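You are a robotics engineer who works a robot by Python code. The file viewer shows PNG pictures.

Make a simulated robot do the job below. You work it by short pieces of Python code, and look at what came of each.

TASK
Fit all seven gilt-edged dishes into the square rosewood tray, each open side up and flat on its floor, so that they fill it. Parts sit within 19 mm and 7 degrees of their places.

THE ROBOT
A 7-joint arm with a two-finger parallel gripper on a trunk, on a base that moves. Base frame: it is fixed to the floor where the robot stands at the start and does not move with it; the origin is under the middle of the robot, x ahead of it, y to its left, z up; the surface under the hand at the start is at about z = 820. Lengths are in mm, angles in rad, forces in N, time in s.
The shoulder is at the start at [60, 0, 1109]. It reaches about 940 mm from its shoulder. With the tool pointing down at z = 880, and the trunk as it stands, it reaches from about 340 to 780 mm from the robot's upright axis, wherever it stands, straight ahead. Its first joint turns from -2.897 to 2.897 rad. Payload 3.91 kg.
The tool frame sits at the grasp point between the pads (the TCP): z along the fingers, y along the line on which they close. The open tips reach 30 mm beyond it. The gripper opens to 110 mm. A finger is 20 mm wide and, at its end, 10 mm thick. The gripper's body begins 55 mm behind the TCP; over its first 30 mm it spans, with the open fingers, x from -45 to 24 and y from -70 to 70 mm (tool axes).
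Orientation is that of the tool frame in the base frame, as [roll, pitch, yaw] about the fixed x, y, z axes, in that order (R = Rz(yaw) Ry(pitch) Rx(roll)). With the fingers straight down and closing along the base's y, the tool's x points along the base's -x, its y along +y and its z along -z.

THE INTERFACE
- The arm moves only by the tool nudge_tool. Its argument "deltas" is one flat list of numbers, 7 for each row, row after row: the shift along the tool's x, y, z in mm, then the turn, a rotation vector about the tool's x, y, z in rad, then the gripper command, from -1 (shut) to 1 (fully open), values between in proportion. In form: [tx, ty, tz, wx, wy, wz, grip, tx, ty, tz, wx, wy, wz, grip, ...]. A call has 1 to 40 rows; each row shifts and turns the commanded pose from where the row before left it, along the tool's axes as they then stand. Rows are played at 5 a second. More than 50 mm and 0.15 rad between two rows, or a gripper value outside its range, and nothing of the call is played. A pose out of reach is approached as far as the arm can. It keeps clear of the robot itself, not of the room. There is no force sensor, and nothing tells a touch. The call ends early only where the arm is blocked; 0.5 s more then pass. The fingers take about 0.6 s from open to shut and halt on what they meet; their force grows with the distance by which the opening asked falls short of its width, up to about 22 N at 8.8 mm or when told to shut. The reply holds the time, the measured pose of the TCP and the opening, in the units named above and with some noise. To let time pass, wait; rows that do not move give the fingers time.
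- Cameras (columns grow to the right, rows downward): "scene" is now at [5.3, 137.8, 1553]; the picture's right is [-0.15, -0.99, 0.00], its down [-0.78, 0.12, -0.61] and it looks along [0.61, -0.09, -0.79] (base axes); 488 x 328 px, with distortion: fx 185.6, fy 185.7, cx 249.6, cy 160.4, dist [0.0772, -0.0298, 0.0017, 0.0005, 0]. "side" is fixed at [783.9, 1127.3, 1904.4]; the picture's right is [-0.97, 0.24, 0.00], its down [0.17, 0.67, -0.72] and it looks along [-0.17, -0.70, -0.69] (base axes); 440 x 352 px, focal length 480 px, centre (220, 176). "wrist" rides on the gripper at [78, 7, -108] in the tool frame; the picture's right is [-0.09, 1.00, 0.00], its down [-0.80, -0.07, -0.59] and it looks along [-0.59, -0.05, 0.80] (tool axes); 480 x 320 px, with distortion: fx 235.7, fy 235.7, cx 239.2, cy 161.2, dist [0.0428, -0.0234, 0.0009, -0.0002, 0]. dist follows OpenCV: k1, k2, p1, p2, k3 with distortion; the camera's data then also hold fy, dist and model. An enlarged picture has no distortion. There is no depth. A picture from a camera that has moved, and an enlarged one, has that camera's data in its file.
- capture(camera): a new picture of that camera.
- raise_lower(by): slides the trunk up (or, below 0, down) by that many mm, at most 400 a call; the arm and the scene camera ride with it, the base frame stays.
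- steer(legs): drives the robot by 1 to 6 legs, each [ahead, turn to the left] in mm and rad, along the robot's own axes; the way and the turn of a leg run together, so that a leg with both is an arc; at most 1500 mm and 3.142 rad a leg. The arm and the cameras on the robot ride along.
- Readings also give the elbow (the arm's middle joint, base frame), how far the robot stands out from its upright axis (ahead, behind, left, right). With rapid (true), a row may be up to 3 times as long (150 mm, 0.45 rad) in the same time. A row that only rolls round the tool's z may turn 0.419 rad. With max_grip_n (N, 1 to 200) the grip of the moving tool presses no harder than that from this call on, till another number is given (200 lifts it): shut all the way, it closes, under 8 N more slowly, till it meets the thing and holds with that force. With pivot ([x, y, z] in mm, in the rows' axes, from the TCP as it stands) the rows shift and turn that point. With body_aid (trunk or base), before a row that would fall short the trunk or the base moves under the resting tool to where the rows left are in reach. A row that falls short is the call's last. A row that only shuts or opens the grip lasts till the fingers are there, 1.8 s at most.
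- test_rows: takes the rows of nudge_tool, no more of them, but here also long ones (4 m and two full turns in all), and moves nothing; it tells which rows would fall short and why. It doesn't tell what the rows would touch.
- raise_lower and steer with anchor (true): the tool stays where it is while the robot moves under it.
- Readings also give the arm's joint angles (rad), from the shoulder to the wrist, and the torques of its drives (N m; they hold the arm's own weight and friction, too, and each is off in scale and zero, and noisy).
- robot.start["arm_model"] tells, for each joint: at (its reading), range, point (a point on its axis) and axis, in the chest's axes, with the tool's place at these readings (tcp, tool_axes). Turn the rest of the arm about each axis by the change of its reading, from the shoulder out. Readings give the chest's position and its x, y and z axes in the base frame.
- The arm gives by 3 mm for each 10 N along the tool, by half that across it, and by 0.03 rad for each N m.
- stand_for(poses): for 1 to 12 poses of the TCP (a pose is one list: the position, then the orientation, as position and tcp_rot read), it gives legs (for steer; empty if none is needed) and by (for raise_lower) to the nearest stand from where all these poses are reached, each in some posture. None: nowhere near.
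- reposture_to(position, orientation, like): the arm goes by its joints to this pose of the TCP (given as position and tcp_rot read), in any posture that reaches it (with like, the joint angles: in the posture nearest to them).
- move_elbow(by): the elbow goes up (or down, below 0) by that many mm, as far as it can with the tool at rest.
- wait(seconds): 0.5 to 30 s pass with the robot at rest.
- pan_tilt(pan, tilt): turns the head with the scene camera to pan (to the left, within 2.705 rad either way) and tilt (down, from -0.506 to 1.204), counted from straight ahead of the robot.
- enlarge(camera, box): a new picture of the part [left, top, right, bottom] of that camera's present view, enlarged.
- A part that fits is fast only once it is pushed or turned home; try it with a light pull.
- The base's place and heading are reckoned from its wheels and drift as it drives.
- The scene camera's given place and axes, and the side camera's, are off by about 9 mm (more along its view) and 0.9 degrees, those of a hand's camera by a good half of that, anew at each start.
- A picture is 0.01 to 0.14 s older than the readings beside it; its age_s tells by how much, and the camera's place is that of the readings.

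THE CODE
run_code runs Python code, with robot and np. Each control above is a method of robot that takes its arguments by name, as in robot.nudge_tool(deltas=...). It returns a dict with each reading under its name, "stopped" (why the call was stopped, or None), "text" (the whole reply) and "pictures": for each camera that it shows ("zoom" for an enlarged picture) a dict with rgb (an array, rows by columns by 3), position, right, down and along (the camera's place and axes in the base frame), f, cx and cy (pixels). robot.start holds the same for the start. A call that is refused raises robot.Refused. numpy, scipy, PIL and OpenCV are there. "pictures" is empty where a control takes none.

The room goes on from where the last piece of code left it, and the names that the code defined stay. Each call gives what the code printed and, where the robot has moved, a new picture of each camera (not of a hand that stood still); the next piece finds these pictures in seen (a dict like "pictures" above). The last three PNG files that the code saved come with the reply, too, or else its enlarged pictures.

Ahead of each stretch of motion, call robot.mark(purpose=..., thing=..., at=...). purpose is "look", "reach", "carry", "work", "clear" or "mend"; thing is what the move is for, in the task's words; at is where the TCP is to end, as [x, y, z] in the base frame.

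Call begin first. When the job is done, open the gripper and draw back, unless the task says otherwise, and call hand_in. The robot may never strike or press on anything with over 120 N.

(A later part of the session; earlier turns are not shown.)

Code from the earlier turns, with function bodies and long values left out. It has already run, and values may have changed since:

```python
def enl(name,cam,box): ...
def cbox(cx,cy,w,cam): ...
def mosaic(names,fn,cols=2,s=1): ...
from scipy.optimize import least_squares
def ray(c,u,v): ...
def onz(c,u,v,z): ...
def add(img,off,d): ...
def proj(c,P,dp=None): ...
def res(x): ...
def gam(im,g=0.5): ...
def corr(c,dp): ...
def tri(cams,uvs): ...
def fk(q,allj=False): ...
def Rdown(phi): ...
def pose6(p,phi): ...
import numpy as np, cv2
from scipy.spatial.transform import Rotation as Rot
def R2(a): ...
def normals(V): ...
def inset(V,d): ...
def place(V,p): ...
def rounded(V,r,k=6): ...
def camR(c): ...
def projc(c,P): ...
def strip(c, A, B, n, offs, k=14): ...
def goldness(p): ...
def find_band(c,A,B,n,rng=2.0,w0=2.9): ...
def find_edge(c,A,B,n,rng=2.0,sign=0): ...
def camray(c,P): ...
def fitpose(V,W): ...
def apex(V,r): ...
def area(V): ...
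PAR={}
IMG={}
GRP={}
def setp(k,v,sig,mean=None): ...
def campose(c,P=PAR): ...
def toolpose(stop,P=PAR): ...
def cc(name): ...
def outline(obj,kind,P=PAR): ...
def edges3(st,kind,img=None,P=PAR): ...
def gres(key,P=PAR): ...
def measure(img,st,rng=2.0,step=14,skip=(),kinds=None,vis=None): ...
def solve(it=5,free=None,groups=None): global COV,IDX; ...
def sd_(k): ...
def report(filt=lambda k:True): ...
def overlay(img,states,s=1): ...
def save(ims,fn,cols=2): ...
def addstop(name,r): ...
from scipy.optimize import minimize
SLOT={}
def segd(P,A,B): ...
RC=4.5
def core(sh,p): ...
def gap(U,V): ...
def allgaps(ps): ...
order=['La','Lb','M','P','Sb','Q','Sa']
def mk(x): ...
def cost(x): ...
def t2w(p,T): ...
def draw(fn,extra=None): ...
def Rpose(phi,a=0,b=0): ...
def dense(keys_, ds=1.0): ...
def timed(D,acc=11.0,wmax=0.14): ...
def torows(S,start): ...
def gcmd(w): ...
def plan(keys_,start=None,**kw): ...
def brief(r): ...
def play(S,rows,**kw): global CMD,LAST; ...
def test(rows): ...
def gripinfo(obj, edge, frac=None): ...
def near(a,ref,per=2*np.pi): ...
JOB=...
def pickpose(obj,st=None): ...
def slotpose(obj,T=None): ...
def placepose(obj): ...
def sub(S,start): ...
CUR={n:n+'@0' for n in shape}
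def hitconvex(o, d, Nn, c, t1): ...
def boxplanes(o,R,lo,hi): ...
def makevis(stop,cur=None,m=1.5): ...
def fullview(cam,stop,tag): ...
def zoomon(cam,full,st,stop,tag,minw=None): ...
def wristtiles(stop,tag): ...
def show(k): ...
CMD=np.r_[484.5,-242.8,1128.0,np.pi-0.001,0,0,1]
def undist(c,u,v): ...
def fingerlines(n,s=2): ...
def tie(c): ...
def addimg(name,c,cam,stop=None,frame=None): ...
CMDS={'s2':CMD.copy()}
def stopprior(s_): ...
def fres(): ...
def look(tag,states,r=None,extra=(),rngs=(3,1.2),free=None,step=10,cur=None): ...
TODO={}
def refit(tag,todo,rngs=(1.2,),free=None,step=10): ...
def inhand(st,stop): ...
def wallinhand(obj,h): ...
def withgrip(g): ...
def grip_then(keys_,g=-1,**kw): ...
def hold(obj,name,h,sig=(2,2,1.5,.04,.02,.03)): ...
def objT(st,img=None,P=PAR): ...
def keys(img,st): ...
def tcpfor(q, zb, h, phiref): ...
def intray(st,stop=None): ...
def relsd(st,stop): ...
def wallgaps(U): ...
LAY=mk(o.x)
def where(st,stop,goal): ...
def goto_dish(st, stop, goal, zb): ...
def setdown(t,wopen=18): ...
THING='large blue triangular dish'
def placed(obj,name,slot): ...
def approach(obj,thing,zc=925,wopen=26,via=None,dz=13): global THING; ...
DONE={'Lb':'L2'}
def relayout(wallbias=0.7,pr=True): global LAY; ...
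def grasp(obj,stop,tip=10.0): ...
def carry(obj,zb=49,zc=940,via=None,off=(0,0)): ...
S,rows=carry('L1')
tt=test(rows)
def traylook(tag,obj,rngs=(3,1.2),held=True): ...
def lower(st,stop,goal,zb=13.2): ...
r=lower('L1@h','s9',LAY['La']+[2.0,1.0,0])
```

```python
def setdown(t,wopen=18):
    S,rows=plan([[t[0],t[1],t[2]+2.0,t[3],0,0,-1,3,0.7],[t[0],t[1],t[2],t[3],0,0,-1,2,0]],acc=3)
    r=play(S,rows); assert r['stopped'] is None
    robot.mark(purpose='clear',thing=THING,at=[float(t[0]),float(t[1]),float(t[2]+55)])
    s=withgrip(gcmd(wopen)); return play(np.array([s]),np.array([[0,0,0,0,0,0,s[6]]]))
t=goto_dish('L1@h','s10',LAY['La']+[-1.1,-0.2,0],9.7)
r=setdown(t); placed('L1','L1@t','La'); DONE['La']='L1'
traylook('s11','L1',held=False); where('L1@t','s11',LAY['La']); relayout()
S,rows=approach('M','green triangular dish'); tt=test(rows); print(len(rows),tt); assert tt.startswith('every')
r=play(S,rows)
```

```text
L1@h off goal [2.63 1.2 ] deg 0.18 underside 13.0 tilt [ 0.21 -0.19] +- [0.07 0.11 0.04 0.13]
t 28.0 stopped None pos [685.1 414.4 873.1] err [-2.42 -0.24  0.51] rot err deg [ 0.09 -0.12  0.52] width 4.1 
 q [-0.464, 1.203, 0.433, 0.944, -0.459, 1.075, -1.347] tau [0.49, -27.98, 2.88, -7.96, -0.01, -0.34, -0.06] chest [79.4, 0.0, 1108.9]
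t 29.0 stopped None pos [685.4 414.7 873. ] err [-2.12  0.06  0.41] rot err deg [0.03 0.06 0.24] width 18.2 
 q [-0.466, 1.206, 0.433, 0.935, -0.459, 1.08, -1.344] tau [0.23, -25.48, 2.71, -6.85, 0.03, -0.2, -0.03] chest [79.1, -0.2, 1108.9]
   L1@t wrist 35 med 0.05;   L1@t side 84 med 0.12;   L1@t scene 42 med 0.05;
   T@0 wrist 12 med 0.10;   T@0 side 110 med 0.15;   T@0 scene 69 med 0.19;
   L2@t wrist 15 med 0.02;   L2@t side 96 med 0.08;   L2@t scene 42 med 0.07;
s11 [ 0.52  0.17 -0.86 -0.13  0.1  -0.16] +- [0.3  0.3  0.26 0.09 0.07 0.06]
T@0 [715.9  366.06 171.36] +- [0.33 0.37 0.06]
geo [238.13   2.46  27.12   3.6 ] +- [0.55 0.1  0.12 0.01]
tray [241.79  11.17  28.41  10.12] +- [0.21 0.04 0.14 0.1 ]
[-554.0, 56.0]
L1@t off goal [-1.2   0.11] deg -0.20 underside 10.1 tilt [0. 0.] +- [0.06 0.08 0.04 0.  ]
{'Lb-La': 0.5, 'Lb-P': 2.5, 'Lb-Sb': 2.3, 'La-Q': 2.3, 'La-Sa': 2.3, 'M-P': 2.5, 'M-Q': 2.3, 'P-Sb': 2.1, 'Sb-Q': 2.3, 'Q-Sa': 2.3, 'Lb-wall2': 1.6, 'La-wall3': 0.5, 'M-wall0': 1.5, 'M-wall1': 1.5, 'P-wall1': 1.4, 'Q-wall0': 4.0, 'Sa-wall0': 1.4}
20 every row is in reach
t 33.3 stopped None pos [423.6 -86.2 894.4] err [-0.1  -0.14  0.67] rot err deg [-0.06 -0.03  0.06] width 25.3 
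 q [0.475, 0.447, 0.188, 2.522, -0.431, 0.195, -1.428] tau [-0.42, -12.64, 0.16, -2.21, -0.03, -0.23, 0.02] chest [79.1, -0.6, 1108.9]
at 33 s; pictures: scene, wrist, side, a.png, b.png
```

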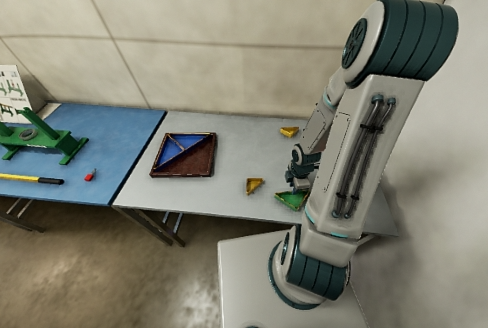

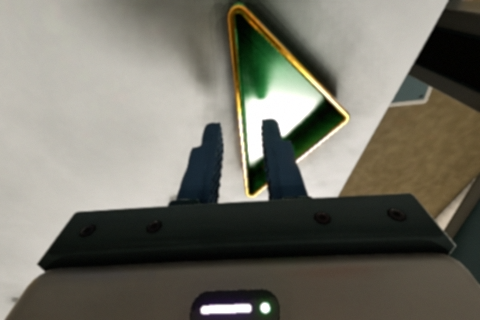

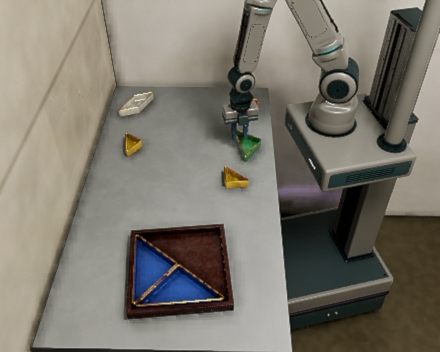

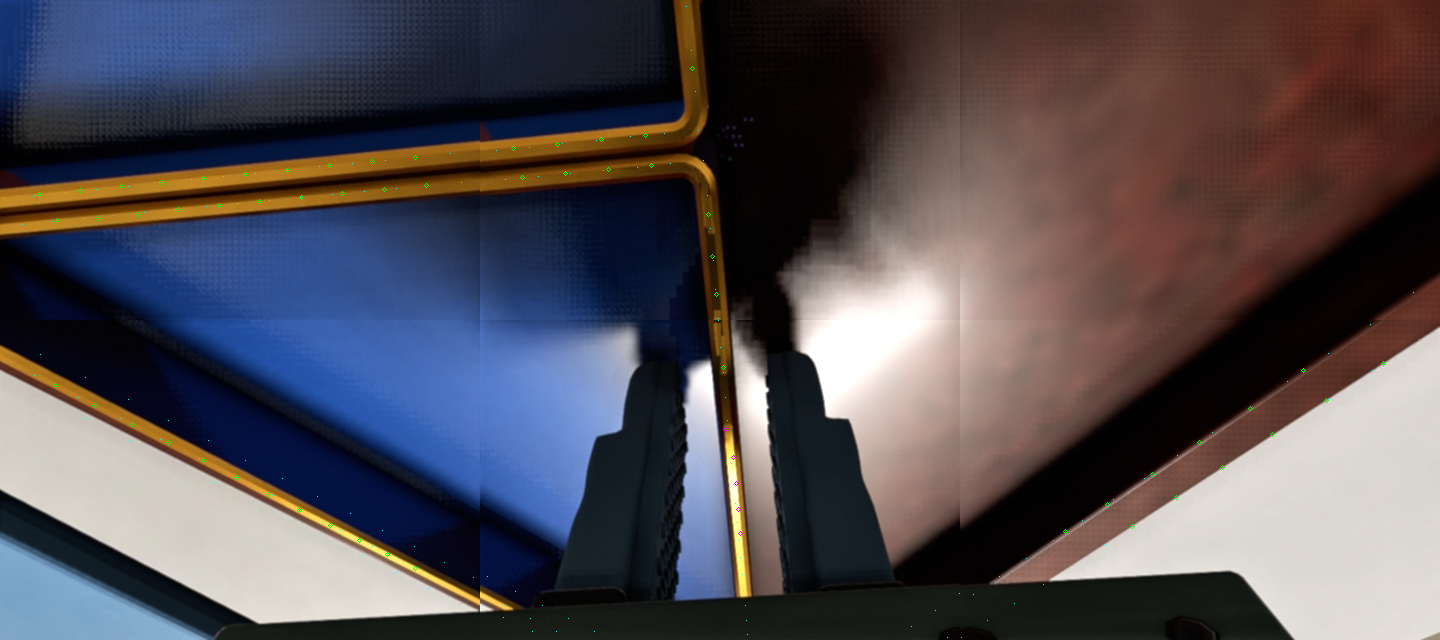

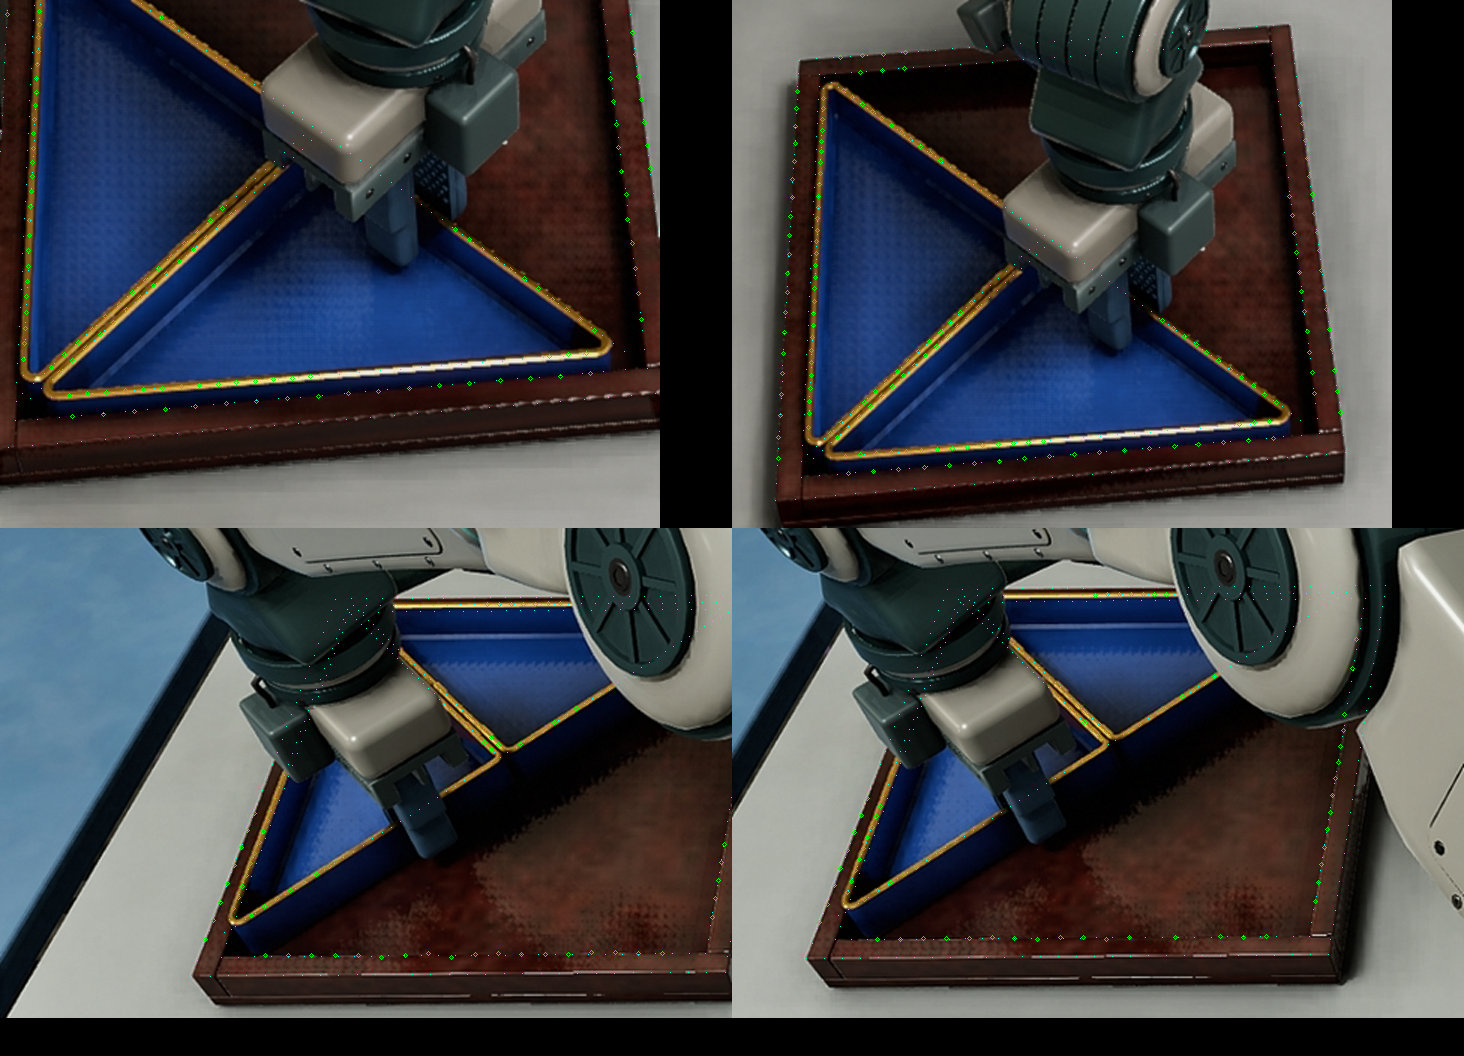

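```python
def picklook(tag,obj,others=(),rngs=(3,1.2)):
    sts=[CUR[obj]]+[CUR[o] for o in others]
    addstop(tag,LAST); CMDS[tag]=CMD.copy(); tl=wristtiles(tag,tag); todo=[(n,st) for n in tl for st in sts]; ex=[]; ts=[CUR['T']]+[CUR[o] for o in DONE.values()]
    for cam in ('side','scene'):
        f=fullview(cam,tag,tag); n=zoomon(cam,f,CUR['T'],tag,tag); ex.append(n); todo+=[(n,st) for st in ts]
    refit(tag,todo,rngs,None,7); TODO[tag]=todo
    save([overlay(n,sts) for n in tl],'a.png',3); save([overlay(n,ts,1.5) for n in ex],'b.png',2)
    for st in sts+ts:
        for cam in ('wrist','side','scene'):
            rr=[gres(k) for k in GRP if k[0].startswith(tag+'_') and k[1]==st and IMG[k[0]]['cam']==cam]
            if rr: rr=np.abs(np.concatenate(rr)); print('  ',st,cam,len(rr),'med %.2f'%np.median(rr),end=';')
        print()
    show(tag); show(CUR[obj]); show(CUR['T']); show('geo'); show('tray'); print(LAST['trunk travel left (down, up)'])
    print(wallinhand(obj,inhand(CUR[obj],tag)))
picklook('s12','M'); relayout()
```

```text
M@0 wrist 29 med 0.08;
   T@0 side 114 med 0.10;   T@0 scene 54 med 0.14;
   L2@t side 69 med 0.10;   L2@t scene 69 med 0.17;
   L1@t side 57 med 0.15;   L1@t scene 69 med 0.15;
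s12 [-0.77 -1.04 -0.23 -0.01  0.02  0.03] +- [0.32 0.42 0.34 0.11 0.11 0.08]
M@0 [398.19 -85.1   88.4 ] +- [0.29 0.3  0.08]
T@0 [716.   365.9  171.33] +- [0.32 0.36 0.05]
geo [238.21   2.49  27.11   3.6 ] +- [0.54 0.1  0.12 0.01]
tray [241.62  11.18  28.4   10.19] +- [0.19 0.04 0.14 0.1 ]
[-554.0, 56.0]
(array([ -1.54,   0.87, -71.27]), np.float64(-0.13959620033323838), array([-0.01,  0.07]))
{'Lb-La': 0.6, 'Lb-P': 2.4, 'Lb-Sb': 2.3, 'La-Q': 2.3, 'La-Sa': 2.3, 'M-P': 2.4, 'M-Q': 2.3, 'P-Sb': 2.1, 'Sb-Q': 2.3, 'Q-Sa': 2.3, 'Lb-wall2': 1.6, 'La-wall3': 0.5, 'M-wall0': 1.5, 'M-wall1': 1.5, 'P-wall1': 1.4, 'Q-wall0': 4.0, 'Sa-wall0': 1.4}
at 33 s; pictures: a.png, b.png
```

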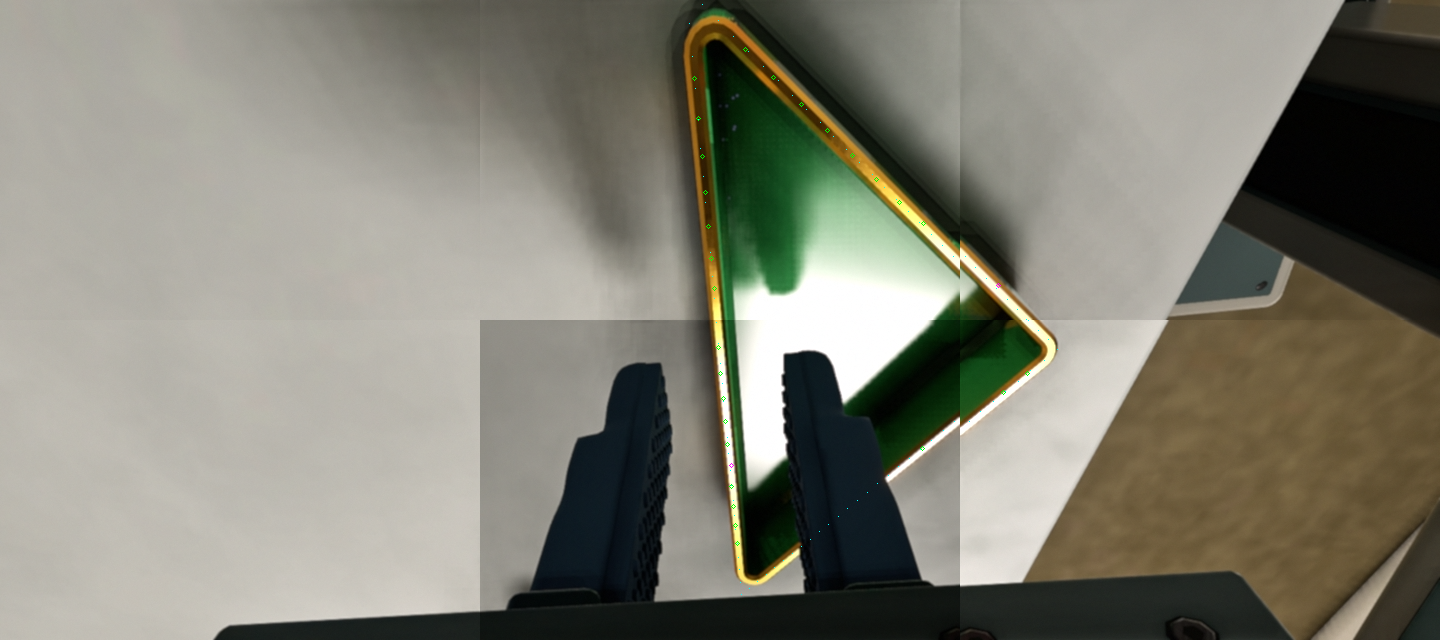

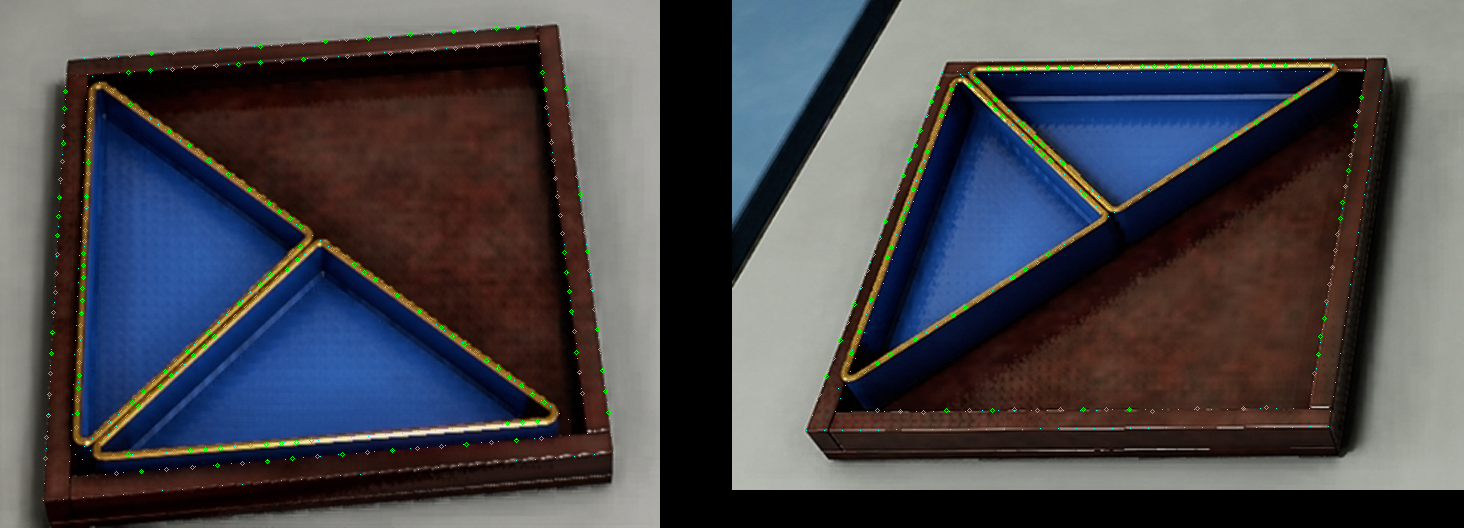

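```python
r=grasp('M','s12')
assert r['stopped'] is None and 2.5<r['width']<6
S,rows=carry('M',zb=45,off=(-1,-1)); tt=test(rows); print(len(rows),tt); assert tt.startswith('every')
r=play(S,rows)
traylook('s13','M'); relayout(); where('M@h','s13',LAY['M'])
```

```text
t 35.2 stopped None pos [424.1 -85.  862.7] err [-0.51 -0.46  0.23] rot err deg [-0.18 -0.14  0.2 ] width 4.7 
 q [0.363, 0.548, 0.077, 2.513, -0.469, 0.089, -1.375] tau [0.59, -13.28, 0.56, -2.08, 0.0, -0.23, -0.07] chest [79.0, -0.5, 1108.9]
19 every row is in reach
t 39.4 stopped None pos [644.6 315.2 908.6] err [-2.09  0.26  0.7 ] rot err deg [0.16 0.07 0.05] width 4.7 
 q [-0.265, 0.922, 0.464, 1.461, -0.48, 0.874, -1.325] tau [-0.08, -23.02, 3.08, -6.73, -0.02, -0.2, 0.0] chest [79.3, -0.1, 1108.9]
   M@h wrist 19 med 0.09;   M@h side 36 med 0.18;   M@h scene 58 med 0.12;
   T@0 wrist 11 med 0.17;   T@0 side 98 med 0.10;   T@0 scene 104 med 0.10;
   L2@t wrist 21 med 0.03;   L2@t side 73 med 0.10;   L2@t scene 12 med 0.06;
   L1@t wrist 18 med 0.10;   L1@t side 57 med 0.17;   L1@t scene 86 med 0.05;
s13 [ 0.86 -0.17 -0.25  0.01  0.06  0.18] +- [0.26 0.25 0.25 0.07 0.08 0.05]
T@0 [716.   365.8  171.33] +- [0.31 0.34 0.05]
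geo [238.47   2.55  27.11   3.6 ] +- [0.45 0.08 0.12 0.01]
tray [241.59  11.19  28.35  10.17] +- [0.19 0.03 0.14 0.1 ]
[-554.0, 56.0]
(array([  0.57,   0.56, -40.69]), np.float64(0.040077911581903554), array([0.02, 0.67]))
{'Lb-La': 0.6, 'Lb-P': 2.5, 'Lb-Sb': 2.3, 'La-Q': 2.3, 'La-Sa': 2.3, 'M-P': 2.5, 'M-Q': 2.4, 'P-Sb': 2.1, 'Sb-Q': 2.3, 'Q-Sa': 2.3, 'Lb-wall2': 1.6, 'La-wall3': 0.6, 'M-wall0': 1.5, 'M-wall1': 1.5, 'P-wall1': 1.4, 'Q-wall0': 4.0, 'Sa-wall0': 1.4}
M@h off goal [-0.54 -1.02] deg 0.27 underside 44.6 tilt [ 0.52 -0.72] +- [0.14 0.13 0.07 0.16]
at 39 s; pictures: scene, wrist, side, a.png, b.png
```

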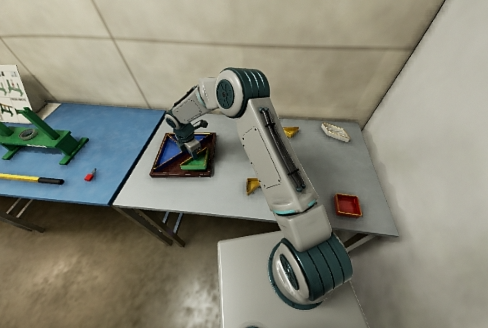

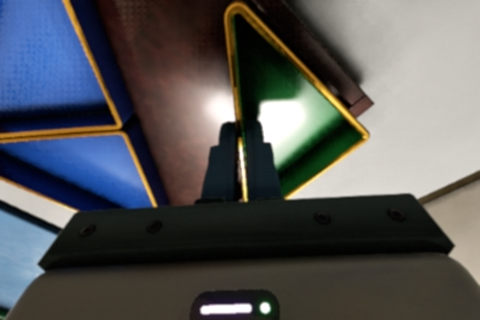

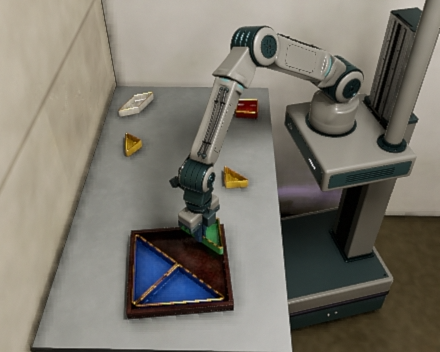

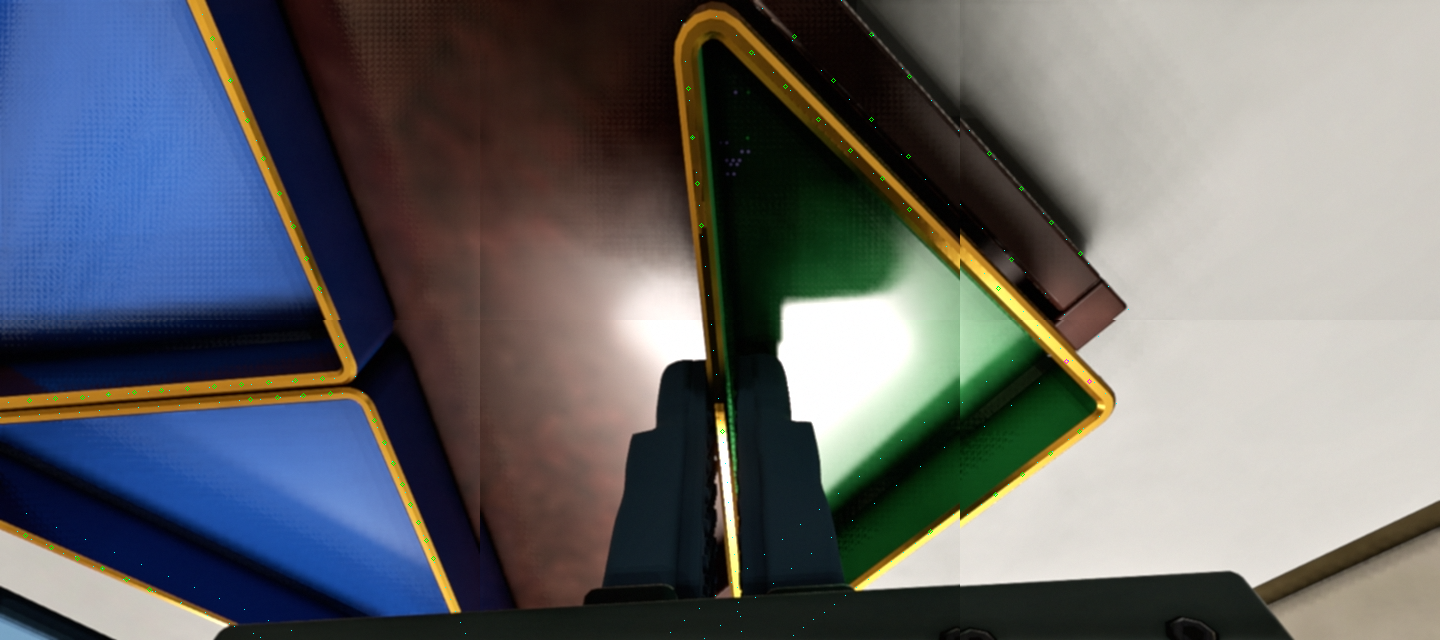

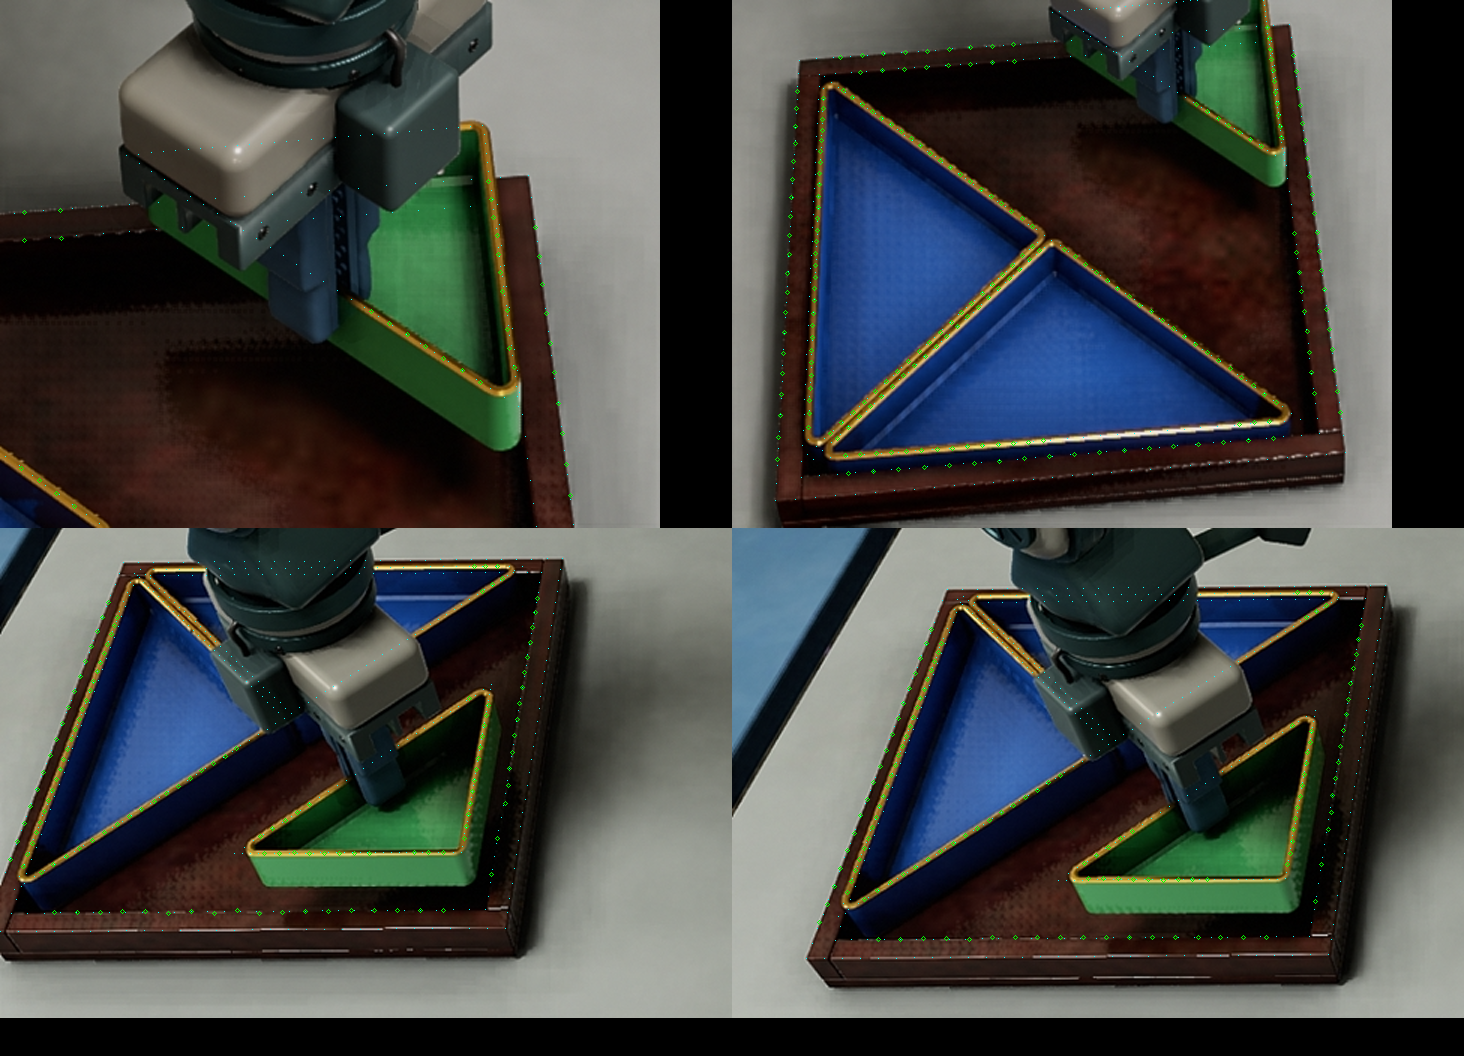

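```python
r=lower('M@h','s13',LAY['M']+[-0.8,-0.8,0])
traylook('s14','M'); relayout(pr=False); p,zb=where('M@h','s14',LAY['M'])
assert np.abs(p[:2]-LAY['M'][:2]).max()<2 and abs(zb-13.2)<1.5
t=goto_dish('M@h','s14',LAY['M']+[0.7,0.7,0],9.9)
r=setdown(t); placed('M','M@t','M'); DONE['M']='M'; G=LAY['M'].copy()
traylook('s15','M',held=False); where('M@t','s15',G); relayout()
```

```text
M@h off goal [ 0.26 -0.22] deg 0.27 underside 44.6 tilt [ 0.52 -0.72] +- [0.14 0.13 0.07 0.16]
t 41.1 stopped None pos [645.4 314.2 875.7] err [-1.58 -0.39 -0.82] rot err deg [0.08 0.18 0.32] width 4.7 
 q [-0.278, 0.972, 0.443, 1.457, -0.499, 0.826, -1.312] tau [-0.26, -23.63, 3.01, -6.04, -0.09, -0.24, 0.01] chest [79.3, -0.2, 1108.9]
   M@h wrist 19 med 0.10;   M@h side 36 med 0.11;   M@h scene 63 med 0.11;
   T@0 wrist 10 med 0.31;   T@0 side 107 med 0.10;   T@0 scene 102 med 0.10;
   L2@t wrist 17 med 0.04;   L2@t side 76 med 0.10;   L2@t scene 7 med 0.07;
   L1@t wrist 4 med 0.03;   L1@t side 61 med 0.15;   L1@t scene 79 med 0.06;
s14 [ 0.11  0.26  0.91  0.12 -0.14  0.12] +- [0.23 0.23 0.23 0.08 0.08 0.06]
T@0 [716.03 365.75 171.32] +- [0.3  0.34 0.05]
geo [238.41   2.54  27.11   3.6 ] +- [0.4  0.07 0.12 0.01]
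tray [241.59  11.18  28.33  10.16] +- [0.18 0.03 0.14 0.09]
[-554.0, 56.0]
(array([  0.58,   0.6 , -40.66]), np.float64(0.004447621326472703), array([0.08, 0.66]))
M@h off goal [-0.71 -0.59] deg 0.19 underside 12.8 tilt [ 0.37 -0.79] +- [0.12 0.11 0.06 0.14]
M@h off goal [-1.41 -1.29] deg 0.19 underside 12.8 tilt [ 0.37 -0.79] +- [0.12 0.11 0.06 0.14]
t 42.1 stopped None pos [643.6 313.1 873. ] err [-1.83 -0.37 -0.61] rot err deg [ 0.02 -0.03  0.22] width 4.7 
 q [-0.278, 0.972, 0.438, 1.468, -0.499, 0.813, -1.304] tau [0.7, -23.63, 3.23, -5.77, -0.01, -0.2, -0.09] chest [79.3, -0.2, 1108.9]
t 42.6 stopped None pos [643.8 313.3 873. ] err [-1.63 -0.17 -0.61] rot err deg [ 0.02 -0.03  0.22] width 17.7 
 q [-0.278, 0.972, 0.438, 1.468, -0.501, 0.813, -1.304] tau [-0.2, -21.85, 2.82, -6.21, 0.04, -0.1, -0.03] chest [79.2, -0.2, 1109.0]
   M@t wrist 26 med 0.19;   M@t side 36 med 0.23;   M@t scene 58 med 0.19;
   T@0 wrist 7 med 0.15;   T@0 side 102 med 0.05;   T@0 scene 83 med 0.15;
   L2@t wrist 16 med 0.02;   L2@t side 76 med 0.10;   L2@t scene 6 med 0.08;
   L1@t wrist 4 med 0.02;   L1@t side 61 med 0.13;   L1@t scene 78 med 0.05;
s15 [ 0.01 -0.14  0.98  0.07  0.02 -0.12] +- [0.23 0.23 0.22 0.08 0.08 0.06]
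T@0 [716.   365.74 171.33] +- [0.29 0.33 0.05]
geo [238.36   2.52  27.11   3.6 ] +- [0.37 0.06 0.12 0.01]
tray [241.58  11.2   28.26  10.12] +- [0.18 0.03 0.14 0.09]
[-554.0, 56.0]
M@t off goal [0.75 1.35] deg -0.46 underside 10.1 tilt [0. 0.] +- [0.09 0.09 0.06 0.  ]
{'Lb-La': 0.5, 'Lb-P': 3.2, 'Lb-Sb': 2.3, 'La-Q': 2.8, 'La-Sa': 2.3, 'M-P': 3.2, 'M-Q': 2.8, 'P-Sb': 2.1, 'Sb-Q': 2.3, 'Q-Sa': 2.3, 'Lb-wall2': 1.5, 'La-wall3': 0.6, 'M-wall0': 0.4, 'M-wall1': -0.4, 'P-wall1': 1.4, 'Q-wall0': 3.6, 'Sa-wall0': 1.4}
at 43 s; pictures: scene, wrist, side, a.png, b.png
```

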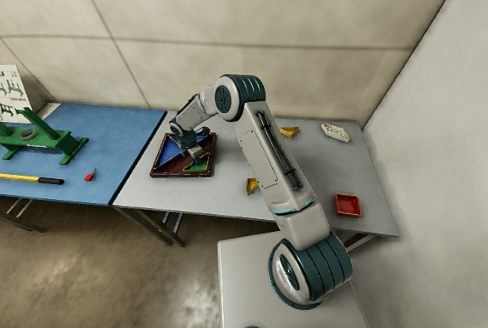

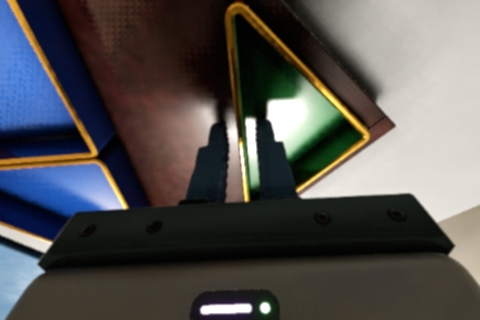

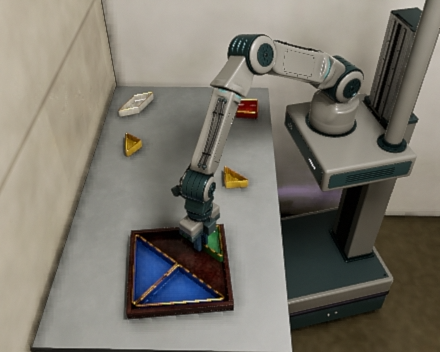

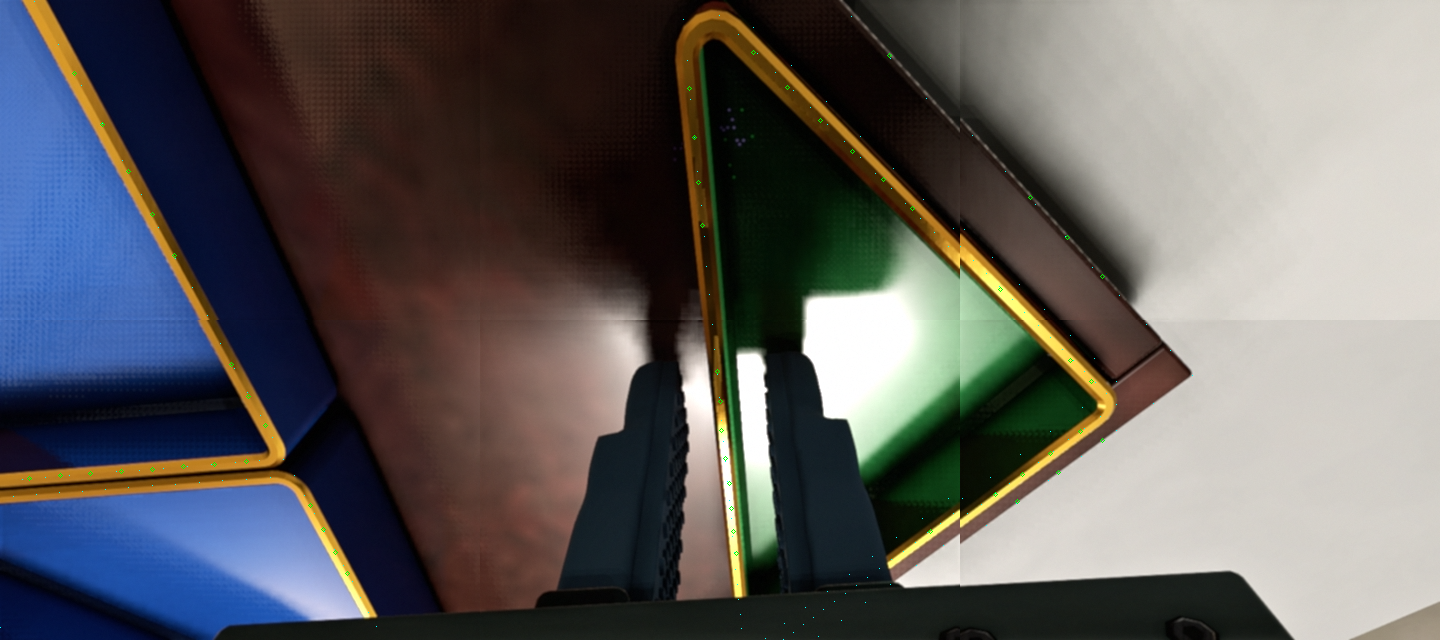

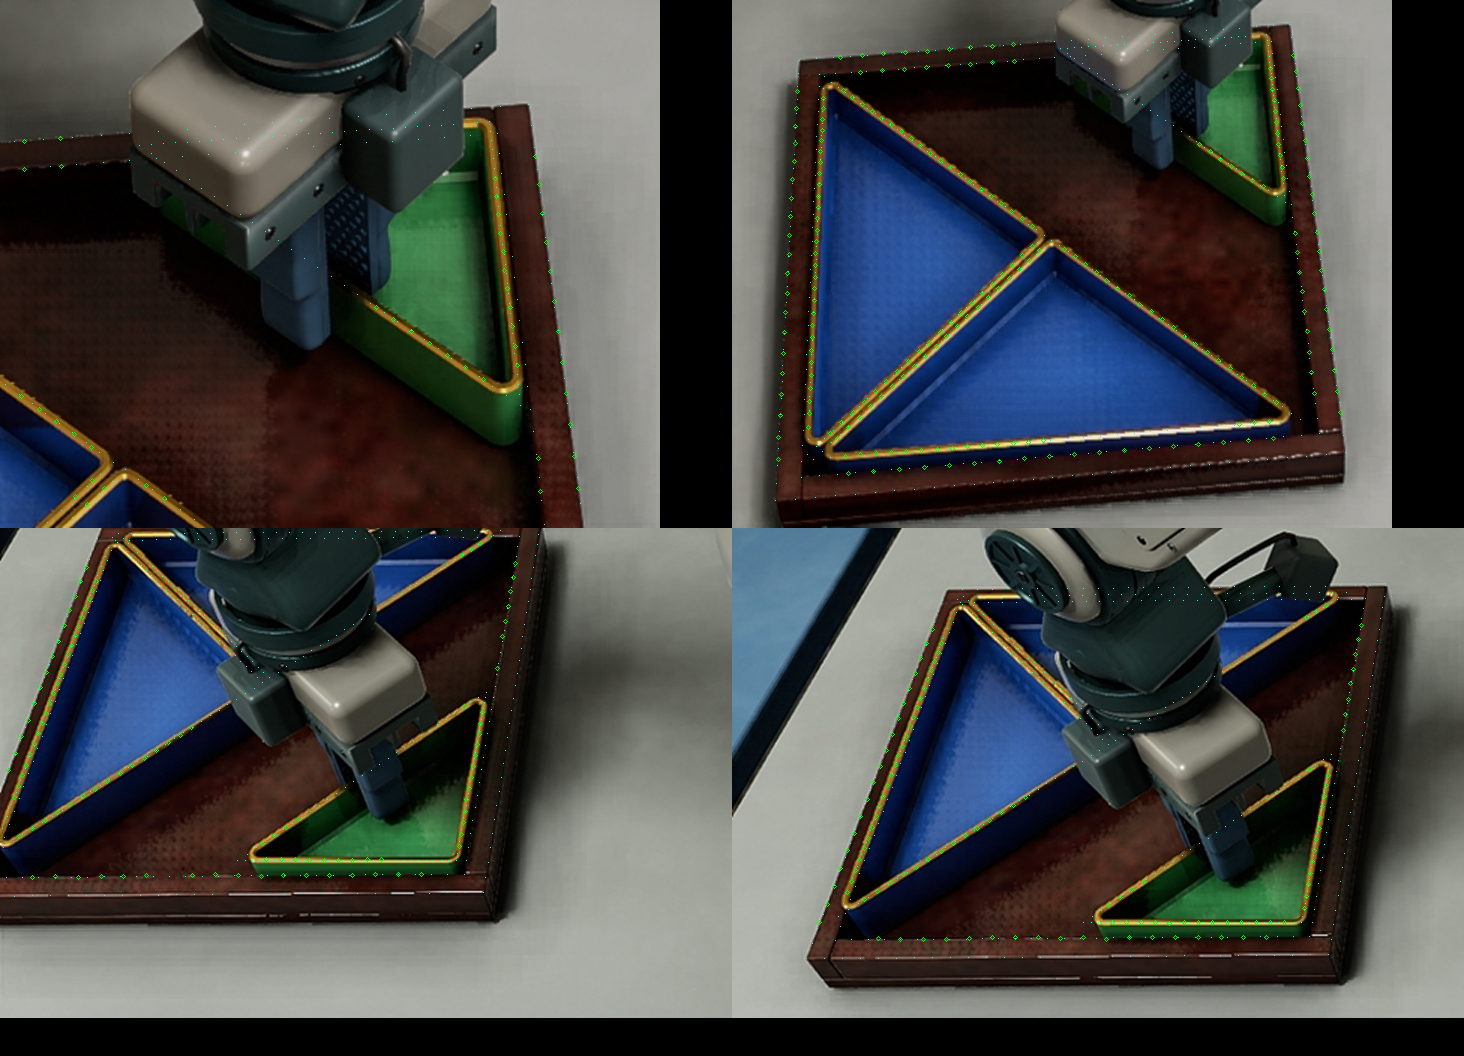

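```python
S,rows=approach('P','white parallelogram dish',wopen=24); tt=test(rows); print(len(rows),tt); assert tt.startswith('every')
r=play(S,rows)
picklook('s16','P'); relayout()
def freefit(obj,imgs,verbose=True):
    # six-axis fit of a placed dish, to see whether it lies flat
    st=CUR[obj]; gs=[k for k in GRP if k[1]==st and k[0] in imgs]; o0,R0=objT(st)
    def f(x):
        out=[]
        for k in gs:
            g=GRP[k]; p,R=campose(IMG[k[0]]); V,z=outline(obj,'band'); RR=Rot.from_rotvec(x[3:]).as_matrix()@R0; A=np.c_[V,np.full(len(V),z)]@RR.T+o0+x[:3]; e=np.roll(A,-1,0)-A; e/=np.linalg.norm(e,axis=1)[:,None]
            i=g['i']; m=np.cross(g['d']@R.T,e[i]); m/=np.linalg.norm(m,axis=1)[:,None]; out.append(((A[i]-p)*m).sum(1)/g['s'])
        return np.concatenate(out)
    s=least_squares(f,np.zeros(6),loss='soft_l1'); print(obj,'shift',s.x[:3],'tilt deg',np.degrees(s.x[3:]),'rms %.2f -> %.2f'%(np.sqrt(np.mean(f(np.zeros(6))**2)),np.sqrt(np.mean(s.fun**2))))
for o in DONE.values(): freefit(o,[n for n in IMG if n.startswith('s16')])
```

```text
24 every row is in reach
t 47.8 stopped None pos [ 704.7 -414.6  893.4] err [ 0.07 -1.5  -0.64] rot err deg [0.21 0.17 0.41] width 23.5 
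 q [0.703, 1.203, 0.182, 0.812, -0.185, 1.143, -1.438] tau [0.41, -26.62, 0.82, -7.46, -0.06, -0.29, -0.02] chest [79.1, -0.6, 1108.9]
   P@0 wrist 25 med 0.13;
   T@0 side 91 med 0.05;   T@0 scene 46 med 0.10;
   L2@t side 69 med 0.10;   L2@t scene 69 med 0.13;
   L1@t side 57 med 0.15;   L1@t scene 69 med 0.12;
   M@t side 45 med 0.14;   M@t scene 45 med 0.10;
s16 [-0.63  1.48  0.39 -0.06  0.    0.01] +- [0.43 0.43 0.34 0.11 0.11 0.1 ]
P@0 [ 737.39 -416.87   50.08] +- [0.49 0.44 0.12]
T@0 [716.   365.82 171.34] +- [0.29 0.32 0.04]
geo [238.37   2.51  27.1    3.6 ] +- [0.33 0.06 0.12 0.01]
tray [241.65  11.21  28.3   10.19] +- [0.17 0.03 0.13 0.09]
[-554.0, 56.0]
(array([ -0.17,   0.95, -70.86]), np.float64(-0.38887679805517233), array([ 0.22, -0.01]))
{'Lb-La': 0.5, 'Lb-P': 3.2, 'Lb-Sb': 2.3, 'La-Q': 2.7, 'La-Sa': 2.3, 'M-P': 3.2, 'M-Q': 2.8, 'P-Sb': 2.1, 'Sb-Q': 2.3, 'Q-Sa': 2.3, 'Lb-wall2': 1.6, 'La-wall3': 0.6, 'M-wall0': 0.4, 'M-wall1': -0.5, 'P-wall1': 1.4, 'Q-wall0': 3.7, 'Sa-wall0': 1.4}
L2 shift [-0.05 -0.1  -0.05] tilt deg [-0.13 -0.03 -0.  ] rms 0.47 -> 0.41
L1 shift [-0.14  0.05  0.09] tilt deg [ 0.   -0.    0.01] rms 0.54 -> 0.50
M shift [ 0.12 -0.04 -0.03] tilt deg [-0.07 -0.21 -0.08] rms 0.49 -> 0.45
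at 48 s; pictures: scene, wrist, side, a.png, b.png
```

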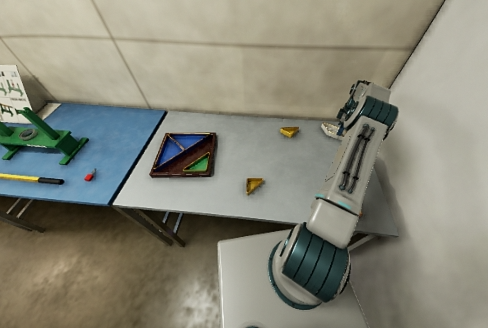

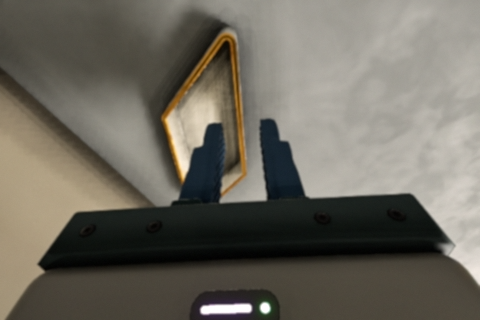

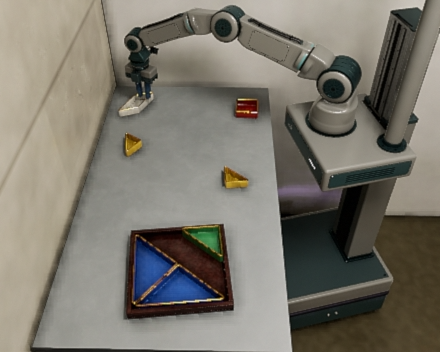

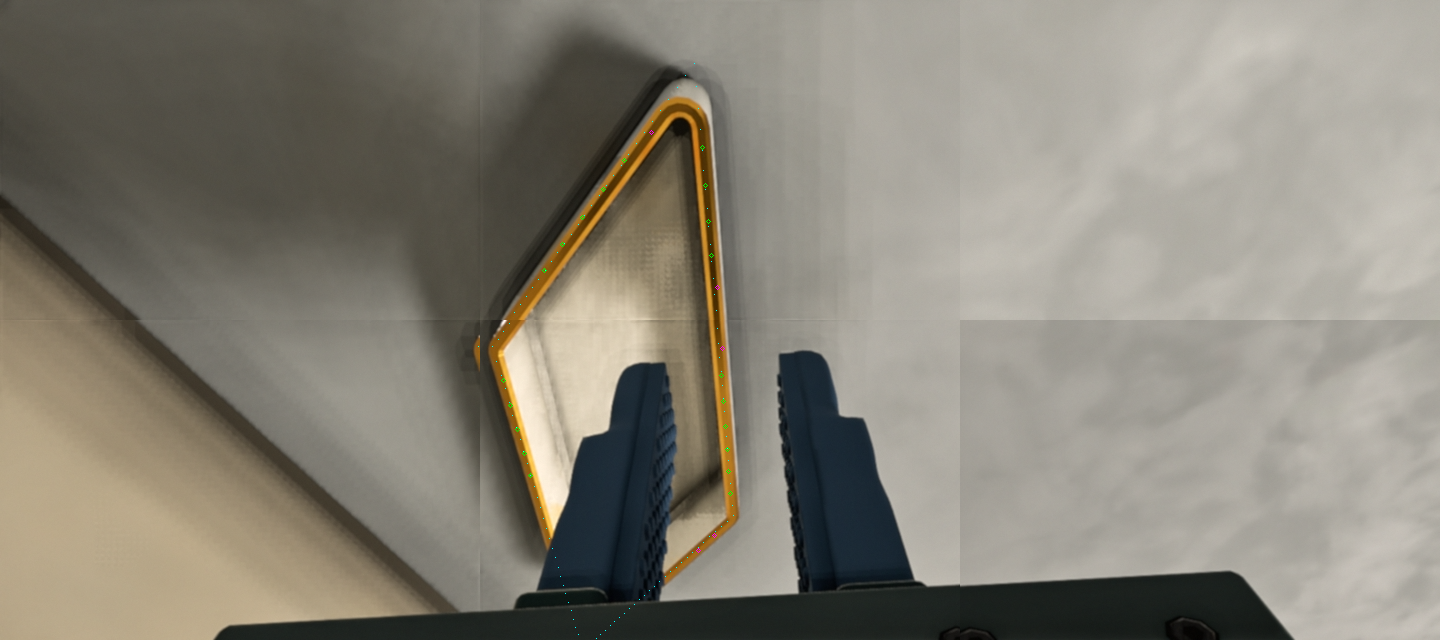

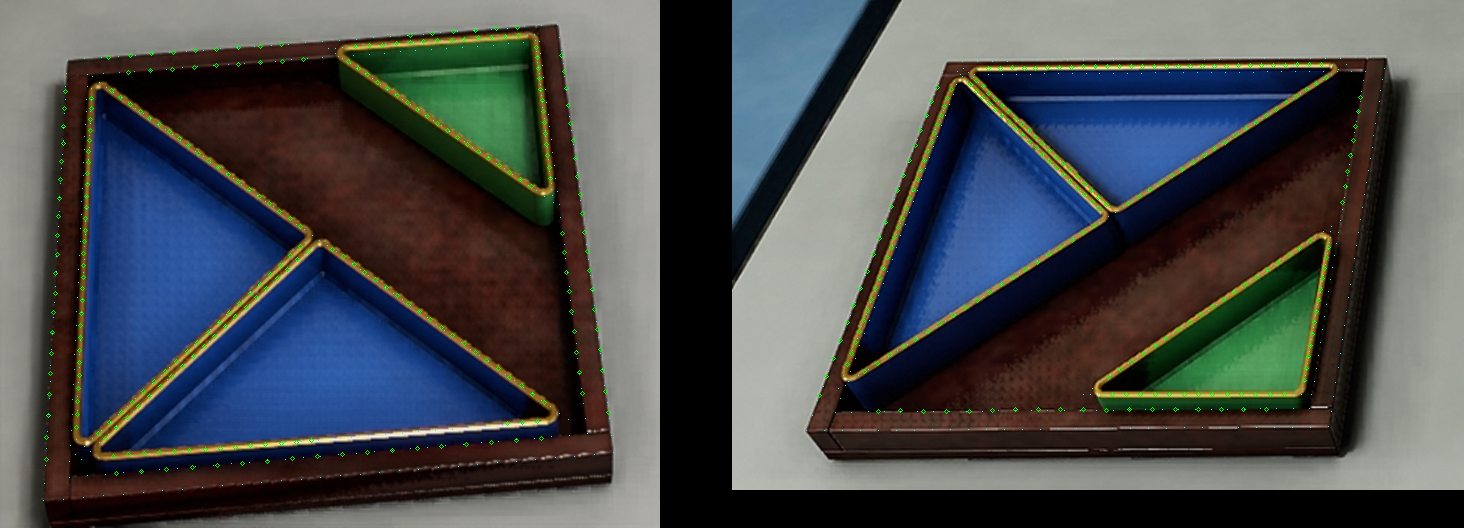

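```python
def wallgaps(U): 
    h=(PAR['tray'][0]-0.3)/2-RC; return np.array([h-U[:,0].max(),h-U[:,1].max(),h+U[:,0].min(),h+U[:,1].min()])
r=grasp('P','s16')
assert r['stopped'] is None and 2.5<r['width']<6
S,rows=carry('P',zb=49,off=(0,-0.7)); tt=test(rows); print(len(rows),tt); assert tt.startswith('every')
r=play(S,rows)
traylook('s17','P'); relayout(); where('P@h','s17',LAY['P'])
```

```text
t 49.6 stopped None pos [ 705.5 -414.2  864.8] err [ 0.04 -0.62  1.62] rot err deg [0.26 0.05 0.34] width 4.0 
 q [0.698, 1.255, 0.176, 0.791, -0.185, 1.112, -1.431] tau [0.5, -27.06, 0.78, -7.38, 0.01, -0.32, -0.08] chest [79.1, -0.5, 1108.9]
26 every row is in reach
t 55.3 stopped None pos [715.9 303.1 912.1] err [-2.02  0.27  0.18] rot err deg [0.16 0.03 0.22] width 4.0 
 q [-0.511, 0.998, -0.054, 1.171, 0.056, 0.974, 0.597] tau [0.45, -25.51, -0.58, -7.44, -0.03, -0.18, -0.07] chest [79.2, -0.3, 1108.9]
   P@h wrist 9 med 0.10;   P@h side 30 med 0.11;   P@h scene 39 med 0.19;
   T@0 wrist 4 med 0.14;   T@0 side 75 med 0.05;   T@0 scene 59 med 0.10;
   L2@t wrist 18 med 0.13;   L2@t side 94 med 0.07;   L2@t scene 54 med 0.13;
   L1@t wrist 27 med 0.12;   L1@t side 57 med 0.15;   L1@t scene 114 med 0.08;
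   M@t wrist 14 med 0.18;   M@t side 38 med 0.10;   M@t scene 75 med 0.13;
s17 [ 1.36 -1.15  0.4  -0.12  0.22  0.15] +- [0.36 0.32 0.22 0.07 0.08 0.05]
T@0 [715.94 366.06 171.36] +- [0.26 0.28 0.04]
geo [238.23   2.46  27.08   3.6 ] +- [0.3  0.05 0.12 0.01]
tray [241.73  11.23  28.28  10.2 ] +- [0.16 0.03 0.13 0.08]
[-554.0, 56.0]
(array([ -0.14,  -0.62, -41.12]), np.float64(-0.22099439359134998), array([-0.05,  0.53]))
{'Lb-La': 0.5, 'Lb-P': 3.2, 'Lb-Sb': 2.3, 'La-Q': 2.7, 'La-Sa': 2.3, 'M-P': 3.2, 'M-Q': 2.7, 'P-Sb': 2.1, 'Sb-Q': 2.3, 'Q-Sa': 2.3, 'Lb-wall2': 1.8, 'La-wall3': 0.8, 'M-wall0': 0.6, 'M-wall1': -0.3, 'P-wall1': 1.4, 'Q-wall0': 3.8, 'Sa-wall0': 1.4}
P@h off goal [ 0.59 -0.34] deg 0.13 underside 48.5 tilt [-0.28 -0.  ] +- [0.18 0.21 0.08 0.15]
at 55 s; pictures: scene, wrist, side, a.png, b.png
```

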